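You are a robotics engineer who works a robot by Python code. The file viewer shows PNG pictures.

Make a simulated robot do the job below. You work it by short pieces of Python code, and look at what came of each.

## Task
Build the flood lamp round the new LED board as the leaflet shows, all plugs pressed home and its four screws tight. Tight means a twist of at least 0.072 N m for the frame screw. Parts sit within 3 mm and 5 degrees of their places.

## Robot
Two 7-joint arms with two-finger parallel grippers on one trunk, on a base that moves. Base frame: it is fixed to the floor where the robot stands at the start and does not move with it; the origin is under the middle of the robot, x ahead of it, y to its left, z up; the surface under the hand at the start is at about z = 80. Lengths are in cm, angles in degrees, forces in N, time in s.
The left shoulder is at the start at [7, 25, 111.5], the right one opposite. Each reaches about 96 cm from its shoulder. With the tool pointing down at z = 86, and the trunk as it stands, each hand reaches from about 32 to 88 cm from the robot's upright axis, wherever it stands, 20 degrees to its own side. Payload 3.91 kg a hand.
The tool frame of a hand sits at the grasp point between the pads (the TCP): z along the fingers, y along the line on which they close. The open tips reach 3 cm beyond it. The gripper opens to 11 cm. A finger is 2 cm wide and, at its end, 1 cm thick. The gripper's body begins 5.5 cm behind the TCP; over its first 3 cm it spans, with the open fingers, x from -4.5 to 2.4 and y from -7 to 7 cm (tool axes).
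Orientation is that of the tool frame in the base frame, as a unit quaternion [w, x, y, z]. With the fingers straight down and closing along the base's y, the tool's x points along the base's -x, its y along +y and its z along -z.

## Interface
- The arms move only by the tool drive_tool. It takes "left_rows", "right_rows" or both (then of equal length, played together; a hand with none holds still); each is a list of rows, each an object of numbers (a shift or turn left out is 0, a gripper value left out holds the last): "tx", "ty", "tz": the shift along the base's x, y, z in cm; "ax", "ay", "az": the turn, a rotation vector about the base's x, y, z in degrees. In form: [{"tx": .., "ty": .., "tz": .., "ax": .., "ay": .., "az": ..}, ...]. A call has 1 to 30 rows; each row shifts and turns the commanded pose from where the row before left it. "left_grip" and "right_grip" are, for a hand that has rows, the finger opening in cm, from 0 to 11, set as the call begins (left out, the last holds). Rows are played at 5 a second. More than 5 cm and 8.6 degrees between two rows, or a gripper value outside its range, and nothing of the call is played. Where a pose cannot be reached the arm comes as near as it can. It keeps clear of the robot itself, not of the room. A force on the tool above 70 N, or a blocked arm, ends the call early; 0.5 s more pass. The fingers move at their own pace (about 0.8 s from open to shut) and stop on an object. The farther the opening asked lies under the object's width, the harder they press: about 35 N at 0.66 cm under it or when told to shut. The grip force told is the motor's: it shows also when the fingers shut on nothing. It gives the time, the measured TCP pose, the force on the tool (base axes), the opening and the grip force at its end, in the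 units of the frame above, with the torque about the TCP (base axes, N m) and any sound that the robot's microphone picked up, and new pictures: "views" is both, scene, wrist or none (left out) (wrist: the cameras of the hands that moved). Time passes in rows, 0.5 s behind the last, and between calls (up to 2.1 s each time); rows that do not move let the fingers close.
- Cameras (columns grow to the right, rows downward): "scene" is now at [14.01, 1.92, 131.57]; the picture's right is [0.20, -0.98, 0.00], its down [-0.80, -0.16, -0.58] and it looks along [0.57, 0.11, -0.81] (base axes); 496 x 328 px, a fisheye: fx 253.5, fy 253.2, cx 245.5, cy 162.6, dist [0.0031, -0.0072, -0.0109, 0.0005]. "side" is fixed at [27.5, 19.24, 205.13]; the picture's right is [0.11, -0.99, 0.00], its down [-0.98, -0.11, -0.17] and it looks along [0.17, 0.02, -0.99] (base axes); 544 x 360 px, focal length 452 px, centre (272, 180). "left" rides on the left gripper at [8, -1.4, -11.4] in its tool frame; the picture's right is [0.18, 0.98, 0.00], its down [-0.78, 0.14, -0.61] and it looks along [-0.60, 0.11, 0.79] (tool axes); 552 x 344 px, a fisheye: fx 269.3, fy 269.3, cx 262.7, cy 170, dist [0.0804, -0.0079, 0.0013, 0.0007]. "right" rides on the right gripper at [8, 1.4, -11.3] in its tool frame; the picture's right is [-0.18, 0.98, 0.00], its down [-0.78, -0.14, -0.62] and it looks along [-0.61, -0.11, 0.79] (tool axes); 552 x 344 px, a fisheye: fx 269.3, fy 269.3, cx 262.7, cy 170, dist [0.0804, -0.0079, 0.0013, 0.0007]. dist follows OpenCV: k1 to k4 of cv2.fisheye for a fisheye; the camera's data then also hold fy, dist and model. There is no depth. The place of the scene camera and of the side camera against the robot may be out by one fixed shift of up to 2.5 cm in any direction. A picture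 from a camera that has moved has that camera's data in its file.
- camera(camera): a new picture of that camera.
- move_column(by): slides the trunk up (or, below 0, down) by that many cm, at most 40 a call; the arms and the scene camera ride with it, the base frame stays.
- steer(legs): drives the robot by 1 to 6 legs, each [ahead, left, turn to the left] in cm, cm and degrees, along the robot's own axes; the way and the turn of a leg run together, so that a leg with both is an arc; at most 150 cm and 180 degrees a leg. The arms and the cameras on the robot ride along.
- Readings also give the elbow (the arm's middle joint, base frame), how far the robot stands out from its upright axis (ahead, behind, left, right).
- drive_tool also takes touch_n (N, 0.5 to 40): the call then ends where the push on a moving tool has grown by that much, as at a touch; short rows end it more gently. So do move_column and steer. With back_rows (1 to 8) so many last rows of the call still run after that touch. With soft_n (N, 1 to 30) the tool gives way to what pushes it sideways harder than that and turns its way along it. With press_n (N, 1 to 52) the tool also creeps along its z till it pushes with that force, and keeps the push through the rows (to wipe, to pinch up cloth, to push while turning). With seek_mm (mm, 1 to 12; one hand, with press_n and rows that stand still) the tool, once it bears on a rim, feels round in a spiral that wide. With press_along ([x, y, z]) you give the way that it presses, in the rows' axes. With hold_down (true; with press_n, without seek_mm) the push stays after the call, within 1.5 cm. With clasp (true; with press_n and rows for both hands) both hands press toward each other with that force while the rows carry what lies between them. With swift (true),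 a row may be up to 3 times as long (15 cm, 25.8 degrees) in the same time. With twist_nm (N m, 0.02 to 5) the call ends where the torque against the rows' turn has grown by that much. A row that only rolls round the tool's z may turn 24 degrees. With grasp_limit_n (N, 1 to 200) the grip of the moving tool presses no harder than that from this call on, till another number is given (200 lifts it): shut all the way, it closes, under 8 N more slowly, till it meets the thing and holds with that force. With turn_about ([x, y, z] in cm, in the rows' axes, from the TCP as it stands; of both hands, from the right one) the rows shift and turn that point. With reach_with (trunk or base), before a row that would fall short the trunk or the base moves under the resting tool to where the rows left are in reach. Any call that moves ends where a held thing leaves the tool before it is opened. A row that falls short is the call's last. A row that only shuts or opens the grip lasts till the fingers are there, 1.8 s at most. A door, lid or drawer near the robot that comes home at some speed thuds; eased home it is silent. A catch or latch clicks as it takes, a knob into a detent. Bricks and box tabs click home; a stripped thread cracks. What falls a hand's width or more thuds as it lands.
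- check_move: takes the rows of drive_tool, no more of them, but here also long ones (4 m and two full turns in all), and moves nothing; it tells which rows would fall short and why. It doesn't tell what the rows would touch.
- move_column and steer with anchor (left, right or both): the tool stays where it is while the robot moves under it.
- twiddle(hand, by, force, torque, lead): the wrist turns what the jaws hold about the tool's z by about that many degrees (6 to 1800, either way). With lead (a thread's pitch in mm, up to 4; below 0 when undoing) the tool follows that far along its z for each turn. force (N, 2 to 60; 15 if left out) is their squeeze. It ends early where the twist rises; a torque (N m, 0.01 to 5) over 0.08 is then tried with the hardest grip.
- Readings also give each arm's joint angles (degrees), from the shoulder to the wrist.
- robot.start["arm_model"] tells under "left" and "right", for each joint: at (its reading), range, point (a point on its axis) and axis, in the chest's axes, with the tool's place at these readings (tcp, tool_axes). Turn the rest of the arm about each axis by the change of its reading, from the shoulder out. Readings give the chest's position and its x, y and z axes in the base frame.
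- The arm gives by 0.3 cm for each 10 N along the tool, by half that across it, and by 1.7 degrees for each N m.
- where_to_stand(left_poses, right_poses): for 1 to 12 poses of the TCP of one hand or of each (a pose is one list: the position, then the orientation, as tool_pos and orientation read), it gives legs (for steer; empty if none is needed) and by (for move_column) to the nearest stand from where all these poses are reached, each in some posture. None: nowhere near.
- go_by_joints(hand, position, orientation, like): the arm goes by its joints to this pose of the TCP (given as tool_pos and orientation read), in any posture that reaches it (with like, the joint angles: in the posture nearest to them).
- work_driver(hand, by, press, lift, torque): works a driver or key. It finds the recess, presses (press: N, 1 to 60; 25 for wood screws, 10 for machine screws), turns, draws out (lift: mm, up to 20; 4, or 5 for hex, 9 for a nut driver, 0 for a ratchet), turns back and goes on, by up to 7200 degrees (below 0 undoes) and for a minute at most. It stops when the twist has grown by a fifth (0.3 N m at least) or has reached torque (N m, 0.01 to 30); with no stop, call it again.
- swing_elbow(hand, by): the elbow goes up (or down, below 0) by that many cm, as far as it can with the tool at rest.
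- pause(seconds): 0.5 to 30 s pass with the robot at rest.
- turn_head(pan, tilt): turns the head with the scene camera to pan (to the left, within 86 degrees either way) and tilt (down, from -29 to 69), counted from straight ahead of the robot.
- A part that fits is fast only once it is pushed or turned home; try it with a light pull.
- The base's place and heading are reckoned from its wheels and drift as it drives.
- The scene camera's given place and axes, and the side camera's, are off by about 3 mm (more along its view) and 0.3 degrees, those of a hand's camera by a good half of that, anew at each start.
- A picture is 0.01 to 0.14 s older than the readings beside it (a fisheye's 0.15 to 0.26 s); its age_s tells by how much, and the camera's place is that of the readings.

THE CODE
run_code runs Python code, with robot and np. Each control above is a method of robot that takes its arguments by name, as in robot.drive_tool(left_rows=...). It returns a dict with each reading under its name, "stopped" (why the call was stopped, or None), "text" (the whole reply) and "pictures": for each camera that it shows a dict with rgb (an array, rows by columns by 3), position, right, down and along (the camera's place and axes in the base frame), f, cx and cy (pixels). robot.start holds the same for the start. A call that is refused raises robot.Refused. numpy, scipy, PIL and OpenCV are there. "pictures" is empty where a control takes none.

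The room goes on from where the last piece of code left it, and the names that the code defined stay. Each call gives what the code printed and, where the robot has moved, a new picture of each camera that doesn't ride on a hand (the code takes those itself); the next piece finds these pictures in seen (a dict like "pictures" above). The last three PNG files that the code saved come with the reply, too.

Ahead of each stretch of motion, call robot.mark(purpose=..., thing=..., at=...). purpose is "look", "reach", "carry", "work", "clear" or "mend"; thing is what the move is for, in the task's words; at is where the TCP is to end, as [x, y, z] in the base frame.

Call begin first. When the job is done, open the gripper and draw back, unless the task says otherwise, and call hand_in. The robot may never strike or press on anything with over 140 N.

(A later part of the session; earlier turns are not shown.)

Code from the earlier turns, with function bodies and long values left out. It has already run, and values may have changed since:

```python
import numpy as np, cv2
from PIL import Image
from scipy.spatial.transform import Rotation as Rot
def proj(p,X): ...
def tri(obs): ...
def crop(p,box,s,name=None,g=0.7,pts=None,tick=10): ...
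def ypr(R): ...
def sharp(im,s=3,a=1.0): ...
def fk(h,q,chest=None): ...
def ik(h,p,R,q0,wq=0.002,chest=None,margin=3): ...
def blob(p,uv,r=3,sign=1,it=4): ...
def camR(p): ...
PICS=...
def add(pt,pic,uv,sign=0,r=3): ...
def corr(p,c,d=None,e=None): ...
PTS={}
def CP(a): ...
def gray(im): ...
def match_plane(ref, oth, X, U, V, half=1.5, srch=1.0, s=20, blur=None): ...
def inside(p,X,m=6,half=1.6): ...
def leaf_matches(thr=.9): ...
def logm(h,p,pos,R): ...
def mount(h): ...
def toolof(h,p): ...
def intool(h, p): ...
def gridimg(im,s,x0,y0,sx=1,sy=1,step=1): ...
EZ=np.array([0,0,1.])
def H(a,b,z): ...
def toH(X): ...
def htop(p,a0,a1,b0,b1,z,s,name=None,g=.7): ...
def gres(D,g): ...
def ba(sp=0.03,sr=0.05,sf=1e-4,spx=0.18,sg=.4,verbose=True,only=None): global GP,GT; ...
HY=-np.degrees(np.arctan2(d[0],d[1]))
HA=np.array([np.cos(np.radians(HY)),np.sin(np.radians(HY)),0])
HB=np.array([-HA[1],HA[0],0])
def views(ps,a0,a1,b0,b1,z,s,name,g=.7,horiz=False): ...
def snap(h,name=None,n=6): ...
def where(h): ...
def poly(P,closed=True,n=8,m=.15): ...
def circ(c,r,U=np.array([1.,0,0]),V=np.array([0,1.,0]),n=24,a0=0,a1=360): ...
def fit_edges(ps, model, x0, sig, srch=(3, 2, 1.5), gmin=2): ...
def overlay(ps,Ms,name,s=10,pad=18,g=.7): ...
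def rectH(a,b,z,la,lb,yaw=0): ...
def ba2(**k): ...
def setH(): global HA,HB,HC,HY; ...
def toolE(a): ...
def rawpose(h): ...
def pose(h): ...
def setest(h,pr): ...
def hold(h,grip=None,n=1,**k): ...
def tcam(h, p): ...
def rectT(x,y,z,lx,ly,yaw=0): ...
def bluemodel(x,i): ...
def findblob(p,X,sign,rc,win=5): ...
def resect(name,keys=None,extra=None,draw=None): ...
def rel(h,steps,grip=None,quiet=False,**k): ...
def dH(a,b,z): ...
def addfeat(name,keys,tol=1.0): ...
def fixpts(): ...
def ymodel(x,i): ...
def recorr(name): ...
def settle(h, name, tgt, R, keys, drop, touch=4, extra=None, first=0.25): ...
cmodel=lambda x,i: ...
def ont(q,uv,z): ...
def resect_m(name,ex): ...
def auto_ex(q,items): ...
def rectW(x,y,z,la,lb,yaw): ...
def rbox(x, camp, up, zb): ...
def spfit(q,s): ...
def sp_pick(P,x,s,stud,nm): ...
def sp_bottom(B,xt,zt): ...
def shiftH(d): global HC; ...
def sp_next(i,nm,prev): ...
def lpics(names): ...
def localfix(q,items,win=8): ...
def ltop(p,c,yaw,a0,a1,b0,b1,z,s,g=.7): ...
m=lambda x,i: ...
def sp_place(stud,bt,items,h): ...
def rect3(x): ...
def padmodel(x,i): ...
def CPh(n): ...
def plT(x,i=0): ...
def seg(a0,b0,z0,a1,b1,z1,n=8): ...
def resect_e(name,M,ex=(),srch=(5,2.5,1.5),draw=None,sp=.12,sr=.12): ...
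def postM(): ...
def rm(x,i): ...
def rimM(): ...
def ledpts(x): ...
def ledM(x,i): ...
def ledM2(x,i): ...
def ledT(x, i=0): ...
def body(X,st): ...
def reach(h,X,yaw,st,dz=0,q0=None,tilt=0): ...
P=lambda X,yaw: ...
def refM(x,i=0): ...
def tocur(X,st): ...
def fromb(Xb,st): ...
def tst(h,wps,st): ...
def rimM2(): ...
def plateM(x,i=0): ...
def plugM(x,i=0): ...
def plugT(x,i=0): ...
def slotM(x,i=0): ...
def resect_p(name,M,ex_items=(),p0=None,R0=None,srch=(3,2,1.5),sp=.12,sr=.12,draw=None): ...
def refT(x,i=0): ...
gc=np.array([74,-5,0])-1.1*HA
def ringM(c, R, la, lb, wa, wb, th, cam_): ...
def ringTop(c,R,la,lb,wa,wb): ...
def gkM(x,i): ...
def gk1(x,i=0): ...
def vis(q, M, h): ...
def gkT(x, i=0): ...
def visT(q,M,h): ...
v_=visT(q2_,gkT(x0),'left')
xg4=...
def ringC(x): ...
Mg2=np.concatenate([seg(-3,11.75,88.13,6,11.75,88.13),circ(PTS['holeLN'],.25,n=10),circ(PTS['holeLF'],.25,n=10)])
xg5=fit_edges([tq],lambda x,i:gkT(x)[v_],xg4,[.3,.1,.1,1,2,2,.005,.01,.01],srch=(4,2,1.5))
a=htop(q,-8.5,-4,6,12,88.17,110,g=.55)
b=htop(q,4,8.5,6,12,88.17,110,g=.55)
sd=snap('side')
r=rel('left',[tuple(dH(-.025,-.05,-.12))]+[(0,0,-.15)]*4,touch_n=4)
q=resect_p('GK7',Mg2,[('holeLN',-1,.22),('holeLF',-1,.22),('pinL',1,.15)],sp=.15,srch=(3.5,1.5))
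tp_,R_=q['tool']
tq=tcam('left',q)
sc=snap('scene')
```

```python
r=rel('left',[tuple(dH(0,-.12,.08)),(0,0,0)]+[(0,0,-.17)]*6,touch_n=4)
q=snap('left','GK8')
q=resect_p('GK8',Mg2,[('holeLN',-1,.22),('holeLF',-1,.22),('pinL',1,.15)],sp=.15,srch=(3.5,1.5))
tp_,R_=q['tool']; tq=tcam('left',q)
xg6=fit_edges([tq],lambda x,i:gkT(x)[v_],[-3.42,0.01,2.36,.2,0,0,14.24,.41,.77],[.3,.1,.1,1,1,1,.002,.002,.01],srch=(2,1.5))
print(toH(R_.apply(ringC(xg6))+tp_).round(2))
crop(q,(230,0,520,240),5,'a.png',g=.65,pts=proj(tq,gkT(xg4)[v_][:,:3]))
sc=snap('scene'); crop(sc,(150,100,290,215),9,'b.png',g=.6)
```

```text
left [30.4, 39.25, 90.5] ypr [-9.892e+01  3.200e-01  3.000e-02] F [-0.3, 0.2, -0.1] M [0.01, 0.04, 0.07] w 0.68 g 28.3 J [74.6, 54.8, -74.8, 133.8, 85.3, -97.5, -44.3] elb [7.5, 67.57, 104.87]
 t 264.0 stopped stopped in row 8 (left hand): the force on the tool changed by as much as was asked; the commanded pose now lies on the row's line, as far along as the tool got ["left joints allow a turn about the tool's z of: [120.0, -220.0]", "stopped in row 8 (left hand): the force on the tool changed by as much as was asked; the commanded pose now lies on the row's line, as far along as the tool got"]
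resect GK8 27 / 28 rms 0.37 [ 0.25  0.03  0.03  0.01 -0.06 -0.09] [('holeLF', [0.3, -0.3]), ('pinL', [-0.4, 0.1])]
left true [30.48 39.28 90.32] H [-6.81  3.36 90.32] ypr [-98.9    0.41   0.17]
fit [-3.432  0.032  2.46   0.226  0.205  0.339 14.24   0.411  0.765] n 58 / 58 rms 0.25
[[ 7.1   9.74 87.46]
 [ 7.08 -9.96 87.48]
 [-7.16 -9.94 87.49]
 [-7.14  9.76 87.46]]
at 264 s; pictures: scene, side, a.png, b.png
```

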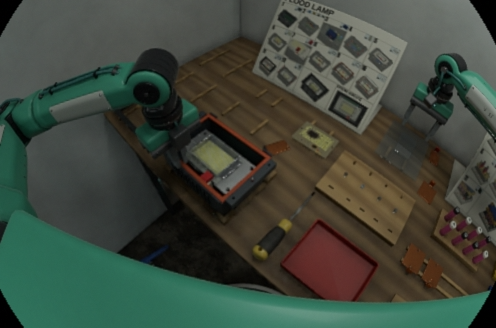

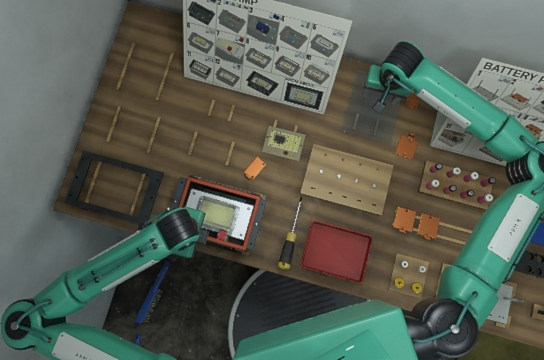

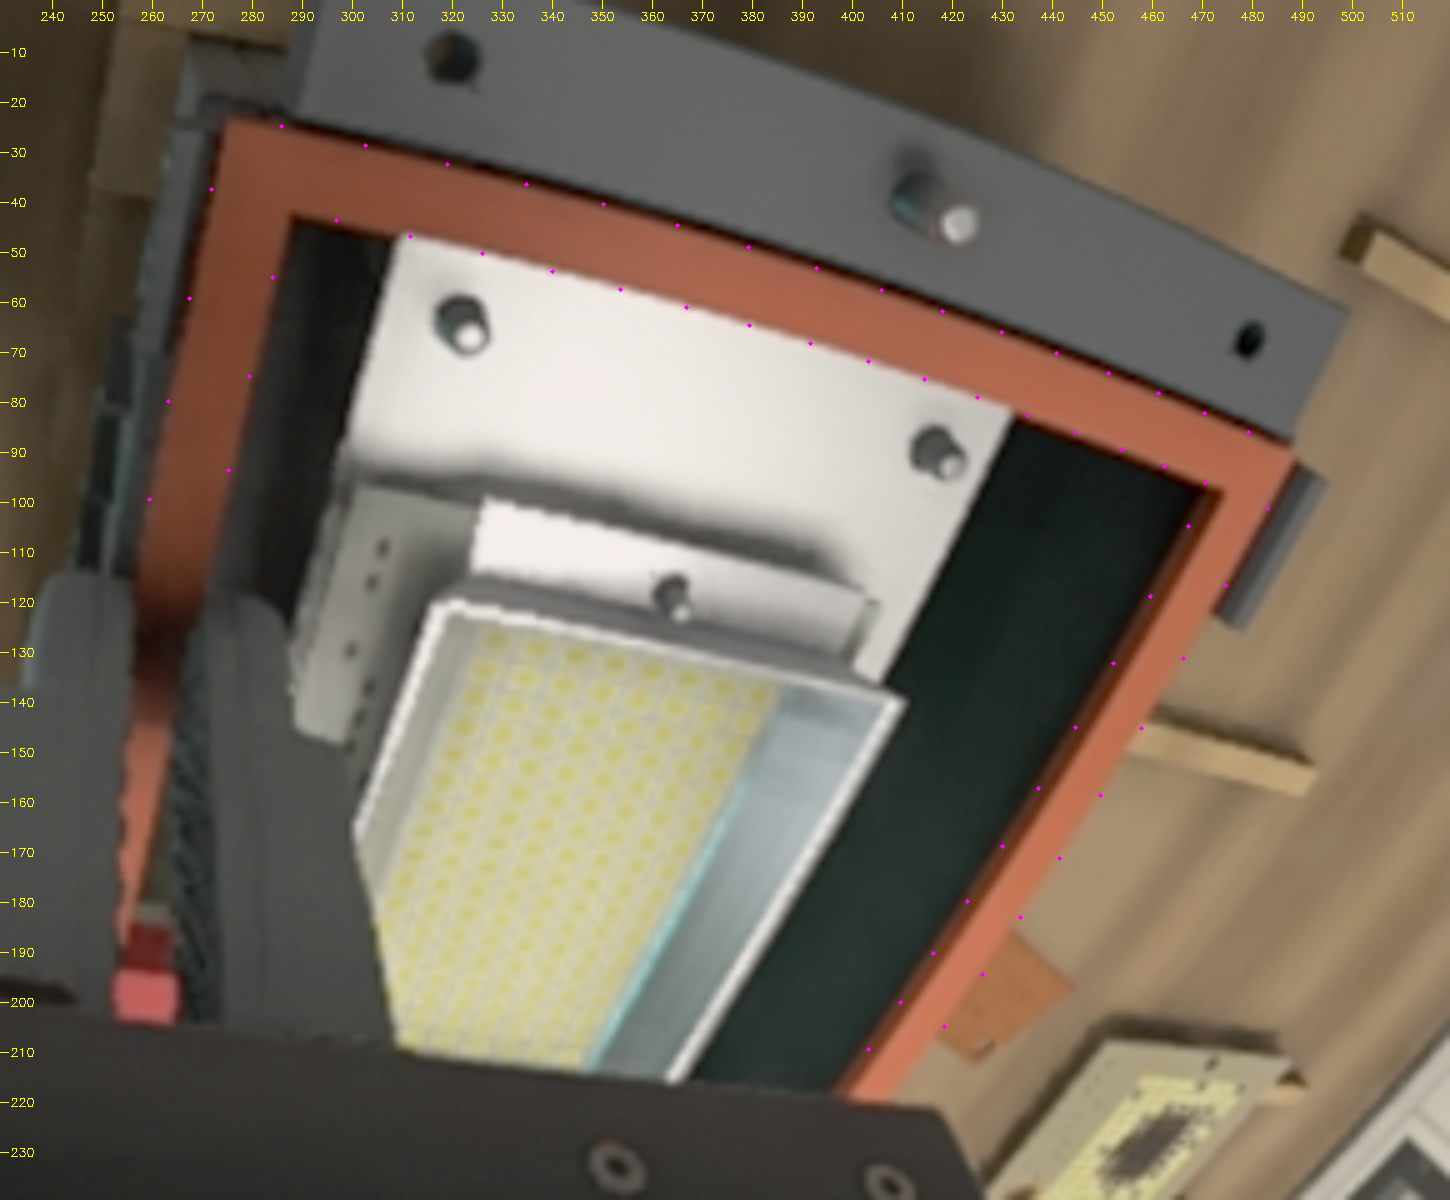

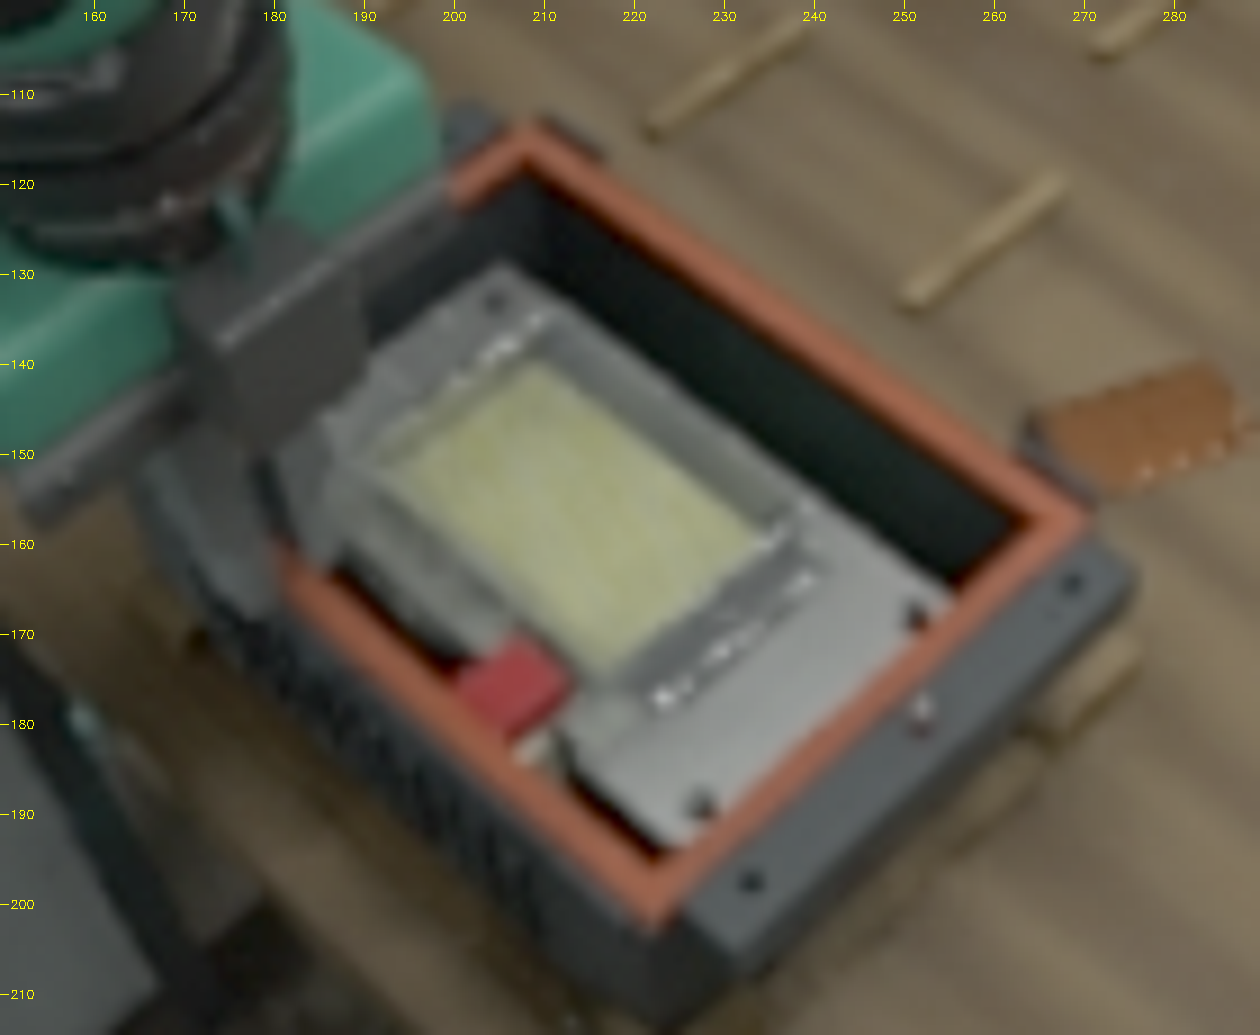

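```python
g1=snap('right','G2',n=12); sd=snap('side','S9',n=8)
def enh(p,box,s,lo=2,hi=98,pts=None):
    q=dict(p); a=p['rgb'].astype(float); sub=a[box[1]:box[3],box[0]:box[2]]
    l=np.percentile(sub,lo,axis=(0,1)); h=np.percentile(sub,hi,axis=(0,1))
    q['rgb']=np.clip((a-l)/(h-l)*255,0,255).astype(np.uint8); return crop(q,box,s,g=1,pts=pts)
Image.fromarray(enh(g1,(195,5,315,160),8,5,90)).save('a.png')
e7=CP('E7'); Image.fromarray(enh(e7,(395,130,475,185),16,3,92)).save('b.png')
Image.fromarray(enh(g1,(135,0,365,195),5,5,90)).save('c.png')
```

```text
at 264 s; pictures: a.png, b.png, c.png
```

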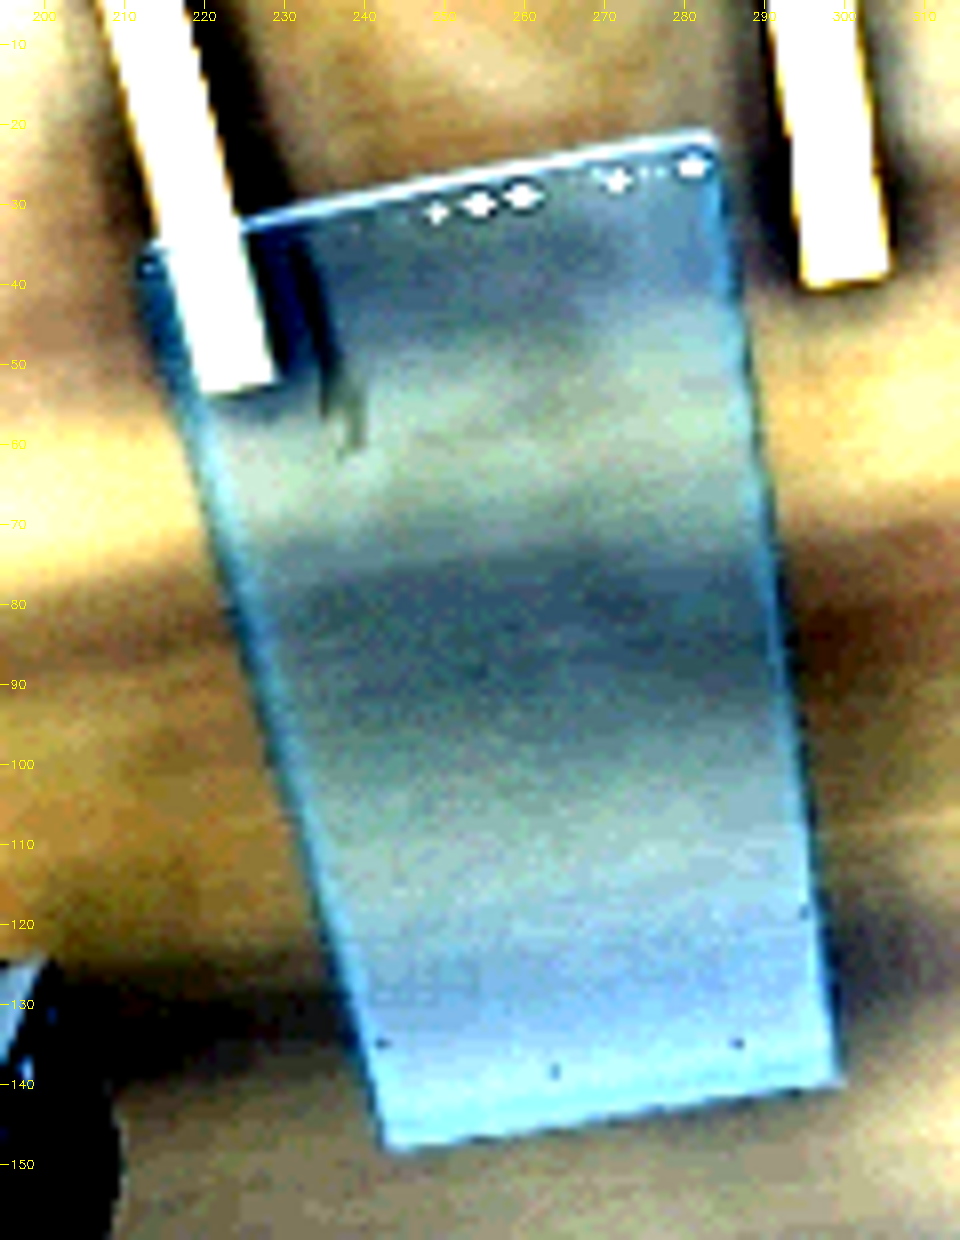

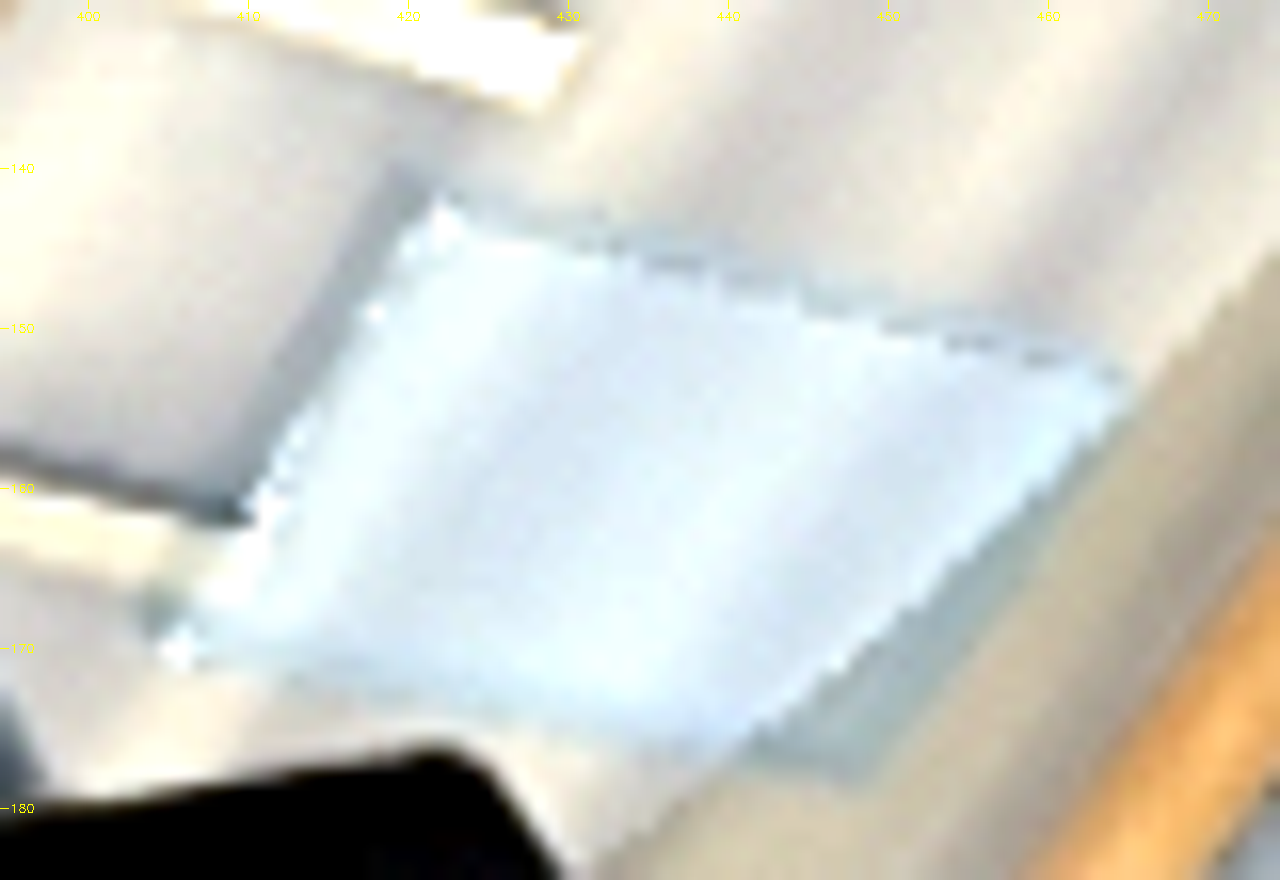

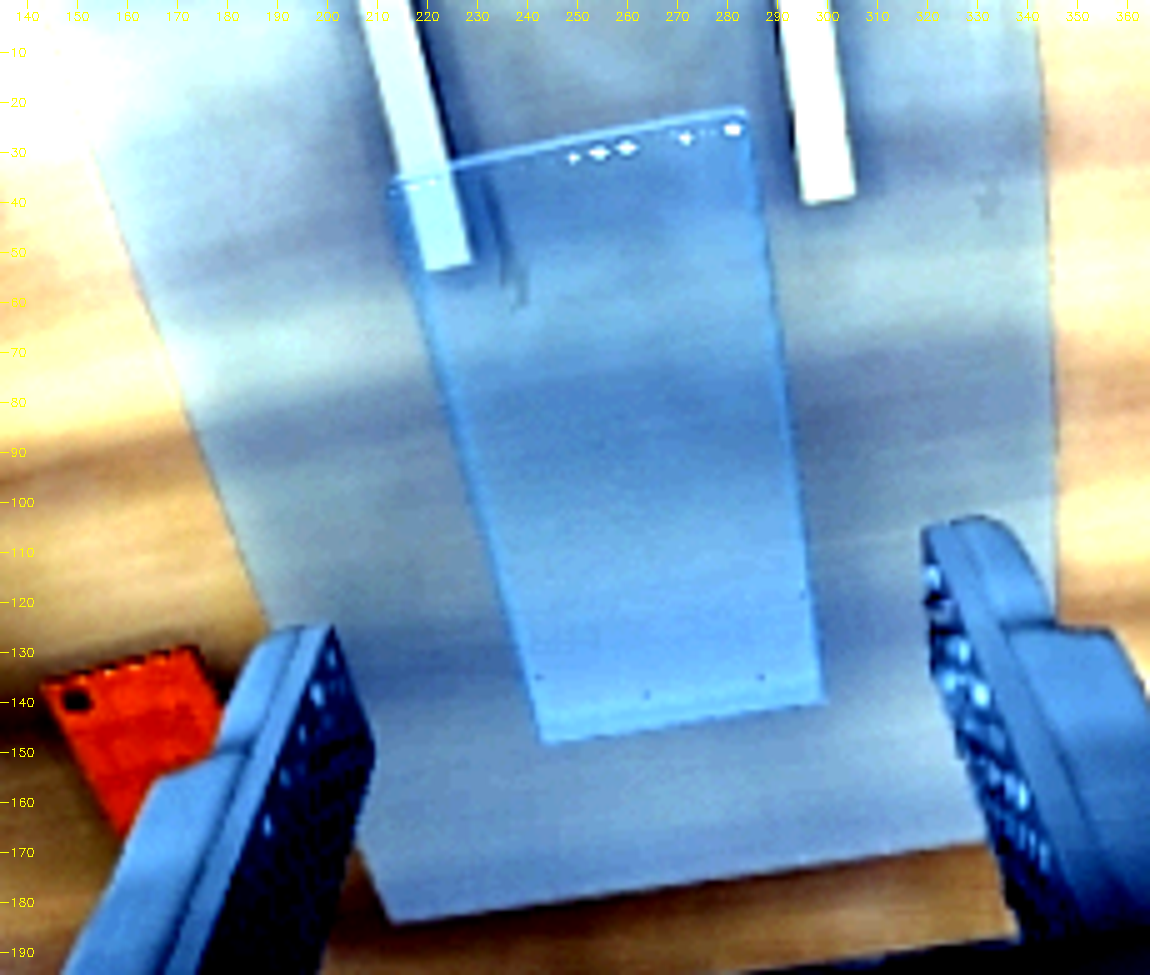

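```python
def boxM(c,R,lx,ly,z0,z1,cam_,n=14):
    # silhouette of a box (local z from z0 to z1), seen from above
    cl=R.inv().apply(cam_-c); out=[]
    for ax,L,Lo in((0,lx,ly),(1,ly,lx)):
        for s in(1,-1):
            v=s*L/2; z=z0 if (cl[ax]-v)*s>0 else z1
            A=np.zeros(3); Bq=np.zeros(3); A[ax]=Bq[ax]=v; A[1-ax]=-Lo/2; Bq[1-ax]=Lo/2; A[2]=Bq[2]=z
            out.append(poly([c+R.apply(A),c+R.apply(Bq)],False,n=n,m=.08))
    return np.concatenate(out)
gp_=[g1,e7,sd,CP('C5')]
def glW(x,i):
    R=Rot.from_euler('ZYX',[x[3],x[4],0],degrees=True); c=np.array(x[:3])+(np.r_[x[11+2*(i-1):13+2*(i-1)],0] if i else 0); cam_=gp_[i]['position']
    return np.concatenate([boxM(c,R,x[5],x[6],-x[7],0,cam_),boxM(c,R,x[8],x[9],0,x[10],cam_)])
x0=[gc[0],gc[1],80.95,HY,3.5,19.6,14.1,.35,10,5,.85]+[0]*6
vv=[vis(g1,glW(x0,0),'right')]
u=proj(e7,glW(x0,1)[:,:3]); vv.append(u[:,1]<np.interp(u[:,0],[375,398,424,445,520],[138,177,173,203,210])); vv.append(np.ones(112,bool)); u=proj(gp_[3],glW(x0,3)[:,:3]); vv.append(u[:,0]<328)
xs=fit_edges(gp_,lambda x,i:glW(x,i)[vv[i]],x0,[.4,.4,.3,1,1,.3,.3,.05,.3,.3,.3]+[.2]*6,srch=(4,2.5,1.5),gmin=1.5)
Image.fromarray(crop(g1,(135,0,365,195),5,g=.9,pts=proj(g1,glW(xs,0)[vv[0]][:,:3]))).save('a.png')
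Image.fromarray(crop(e7,(375,95,505,205),9,g=.9,pts=proj(e7,glW(xs,1)[vv[1]][:,:3]))).save('b.png')
print(g1['tool'][0],ypr(g1['tool'][1]))
```

```text
fit [ 7.3037e+01 -5.1040e+00  8.1501e+01 -9.4290e+00  6.1530e+00  1.9623e+01
  1.4025e+01  1.2190e+00  1.0526e+01  5.1240e+00  3.9700e-01  1.2100e-01
  1.1000e-02 -4.1600e-01  2.6300e-01 -1.5900e-01  2.0700e-01] n 364 / 386 rms 0.63
[72.92780395 -4.94752754 90.91789371] [-9.17 -0.09  0.11]
at 264 s; pictures: a.png, b.png
```

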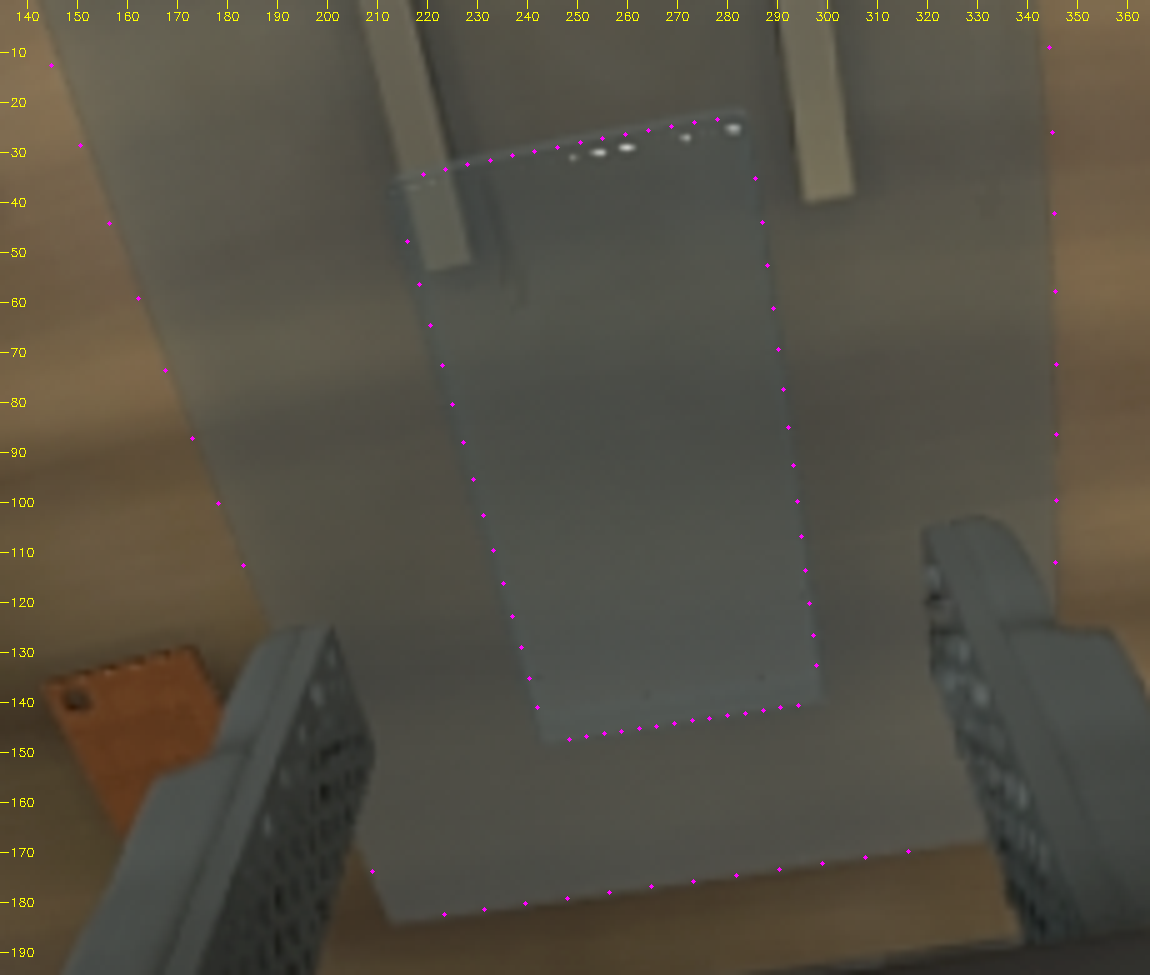

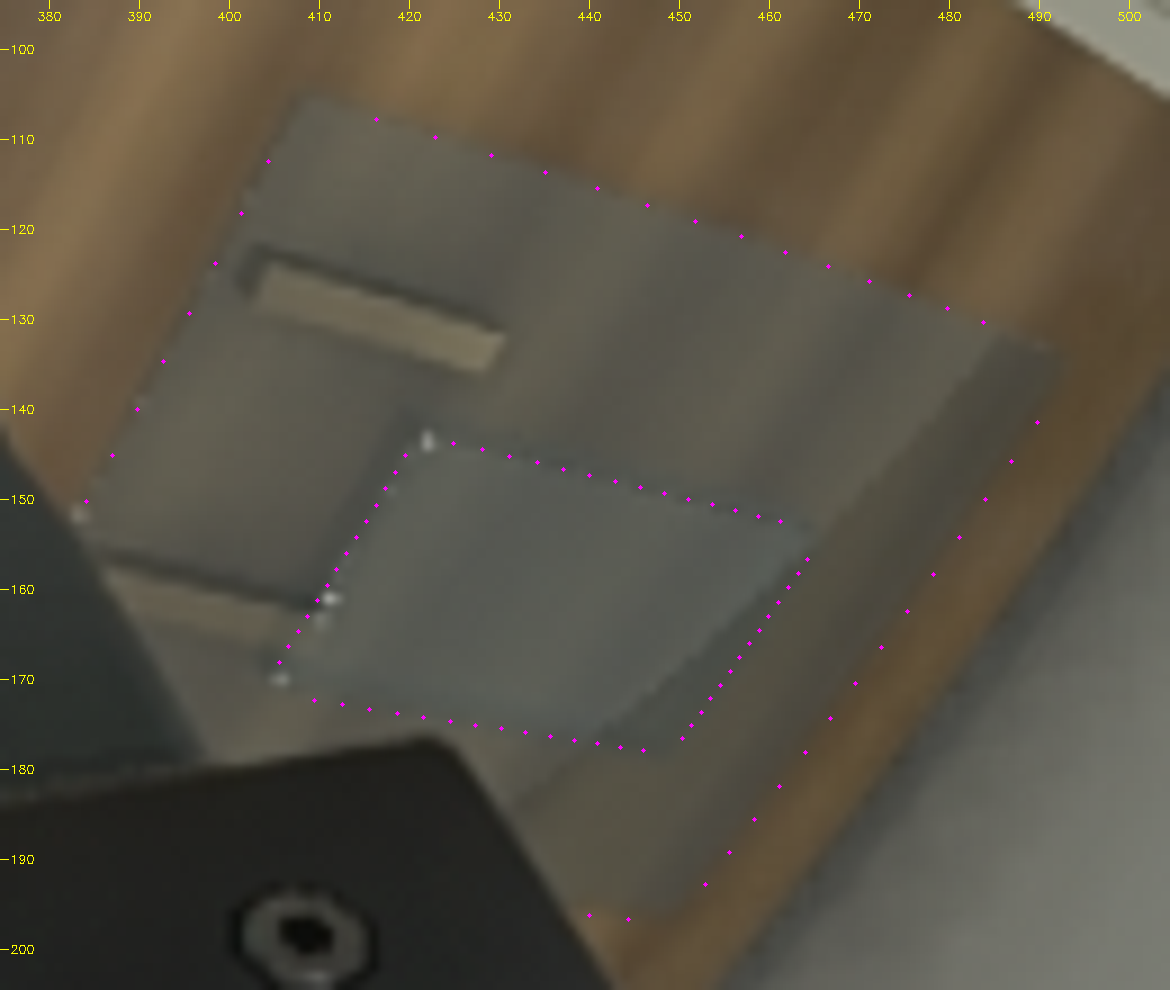

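```python
def tint(p,k=400):
    q=dict(p); a=p['rgb'].astype(float)+4; t=np.log(a[...,2]/a[...,0]); q['rgb']=np.repeat(np.clip(200+k*t*.6,0,255)[...,None],3,-1); return q
for nm,u1,u2 in [('boss FR',(243,148.3),(448.7,178.5)),('boss FL',(299.3,139.7),(465.3,153.5)),('boss NR',(212.5,37.5),(405.5,170.3)),('boss NL',(284.3,23),(421.7,143)),('boss NL bottom',(283.5,20.5),(419,139.5)),('plate FR',(213,184.3),(449.5,196))]:
    X,res=tri([(g1,np.array(u1)),(e7,np.array(u2))]); print(nm,((X-gc)@np.array([HA,HB,EZ]).T).round(2),res)
gp0=list(gp_); gp_=[tint(p) for p in gp0]
def glW(x,i):
    R=Rot.from_euler('ZYX',[x[3],x[4],0],degrees=True); c=np.array(x[:3])+(np.r_[x[11+2*(i-1):13+2*(i-1)],0] if i else 0); cam_=gp_[i]['position']
    return np.concatenate([boxM(c,R,x[5],x[6],-x[7]*.1,0,cam_),boxM(c,R,x[8],x[9],0,x[10],cam_)])
x0=[73.0,-5.05,81.05,-9.3,3.5,19.3,13.9,3.5,10,5,.85]+[0]*6
xs=fit_edges(gp_,lambda x,i:glW(x,i)[vv[i]],x0,[.4,.4,.2,1,.5,.3,.3,.1,.3,.3,.3]+[.15]*6,srch=(3,2,1.5),gmin=6)
def show_t(p,box,s,pts):
    q=dict(p); q['rgb']=p['rgb'].astype(np.uint8); return crop(q,box,s,g=1,pts=pts)
Image.fromarray(show_t(gp_[0],(135,0,365,195),5,proj(g1,glW(xs,0)[vv[0]][:,:3]))).save('a.png')
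Image.fromarray(show_t(gp_[1],(375,95,505,205),9,proj(e7,glW(xs,1)[vv[1]][:,:3]))).save('b.png')
```

```text
boss FR [ 5.51 -2.92 81.28] [array([0.6, 0.3]), array([-0.3,  0.1])]
boss FL [ 5.62  2.36 81.08] [array([0.2, 0.1]), array([-0.1,  0. ])]
boss NR [-4.93 -2.76 82.24] [array([1.8, 0.4]), array([-0.7,  0.6])]
boss NL [-5.    2.42 82.26] [array([0.7, 0.3]), array([-0.3,  0.2])]
boss NL bottom [-5.07  2.45 81.41] [array([1. , 0.4]), array([-0.4,  0.3])]
plate FR [10.49 -7.55 79.84] [array([0.9, 0.3]), array([-0.5,  0.3])]
fit [ 7.2967e+01 -5.1300e+00  8.1106e+01 -9.0620e+00  3.3390e+00  1.9677e+01
  1.4204e+01  3.4920e+00  1.0453e+01  5.3900e+00  7.5900e-01  3.2000e-02
  1.5300e-01 -8.2000e-02  1.7600e-01 -2.5400e-01  2.3400e-01] n 362 / 386 rms 0.47
at 264 s; pictures: a.png, b.png
```

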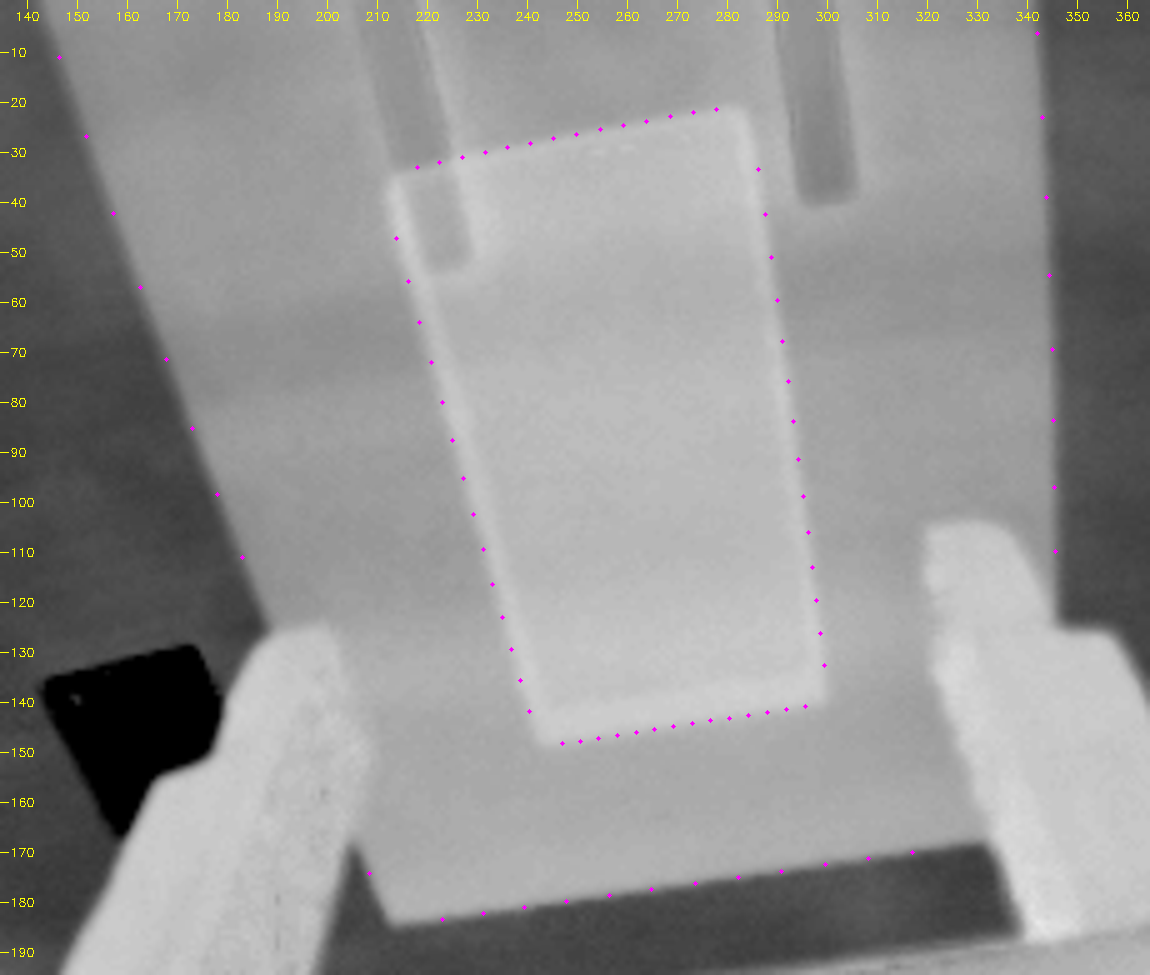

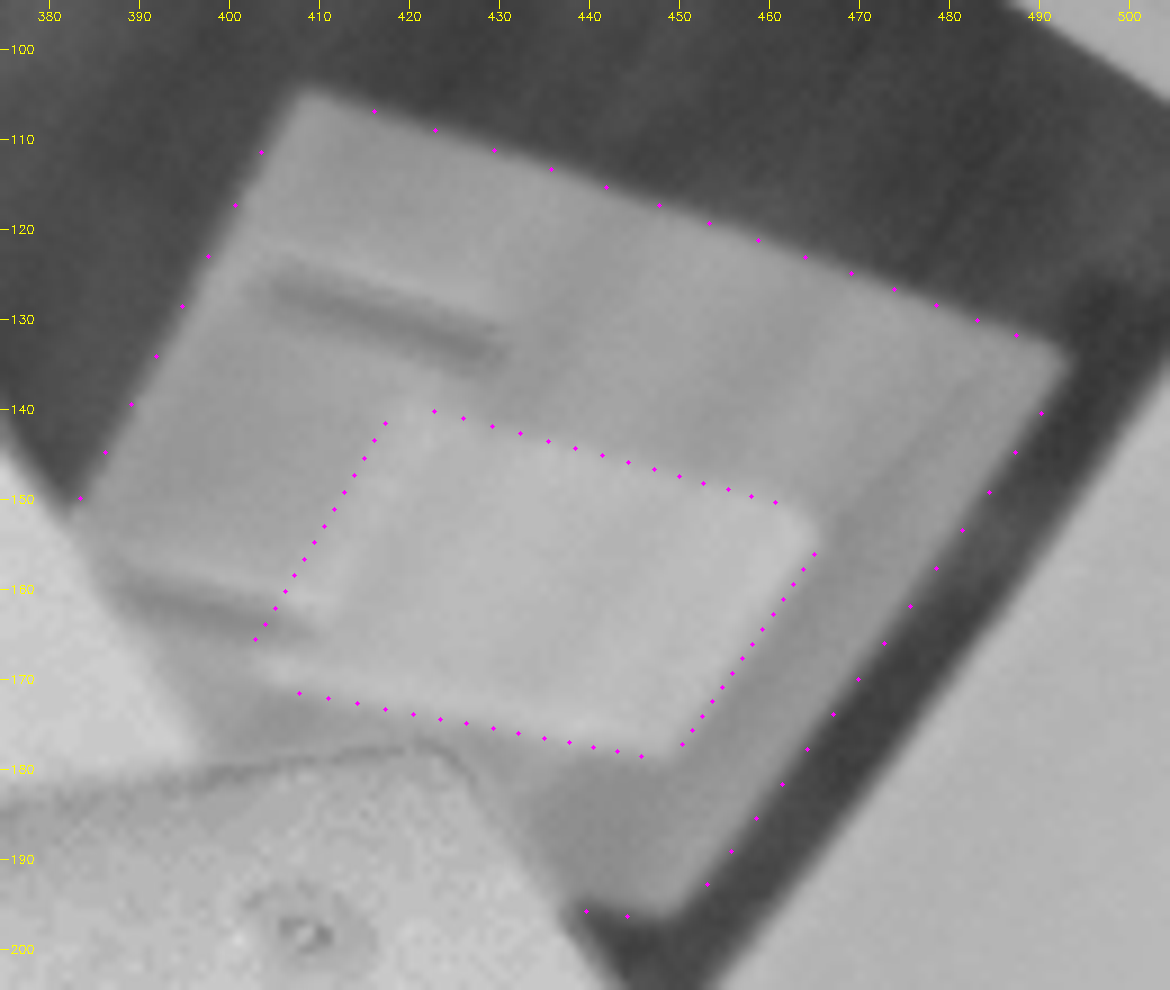

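```python
gk1p=CP('GK1'); gk3p=CP('GK3'); s6=CP('S8')
crop(gk1p,(0,0,260,200),6,'a.png',g=.55)
ims=[ltop(p,(42,65),HY,-10,9,-13,13,81.3,30,g=.55) for p in [s6,gk1p,CP('GK4'),CP('M7')]]
Image.fromarray(np.concatenate([np.concatenate(ims[:2],1),np.concatenate(ims[2:],1)],0)).save('b.png')
c8=snap('scene',n=10); uv=proj(c8,np.array([42,65,81.3])).astype(int); crop(c8,(uv[0]-50,uv[1]-35,uv[0]+50,uv[1]+35),12,'c.png',g=.5)
```

```text
at 264 s; pictures: a.png, b.png, c.png
```

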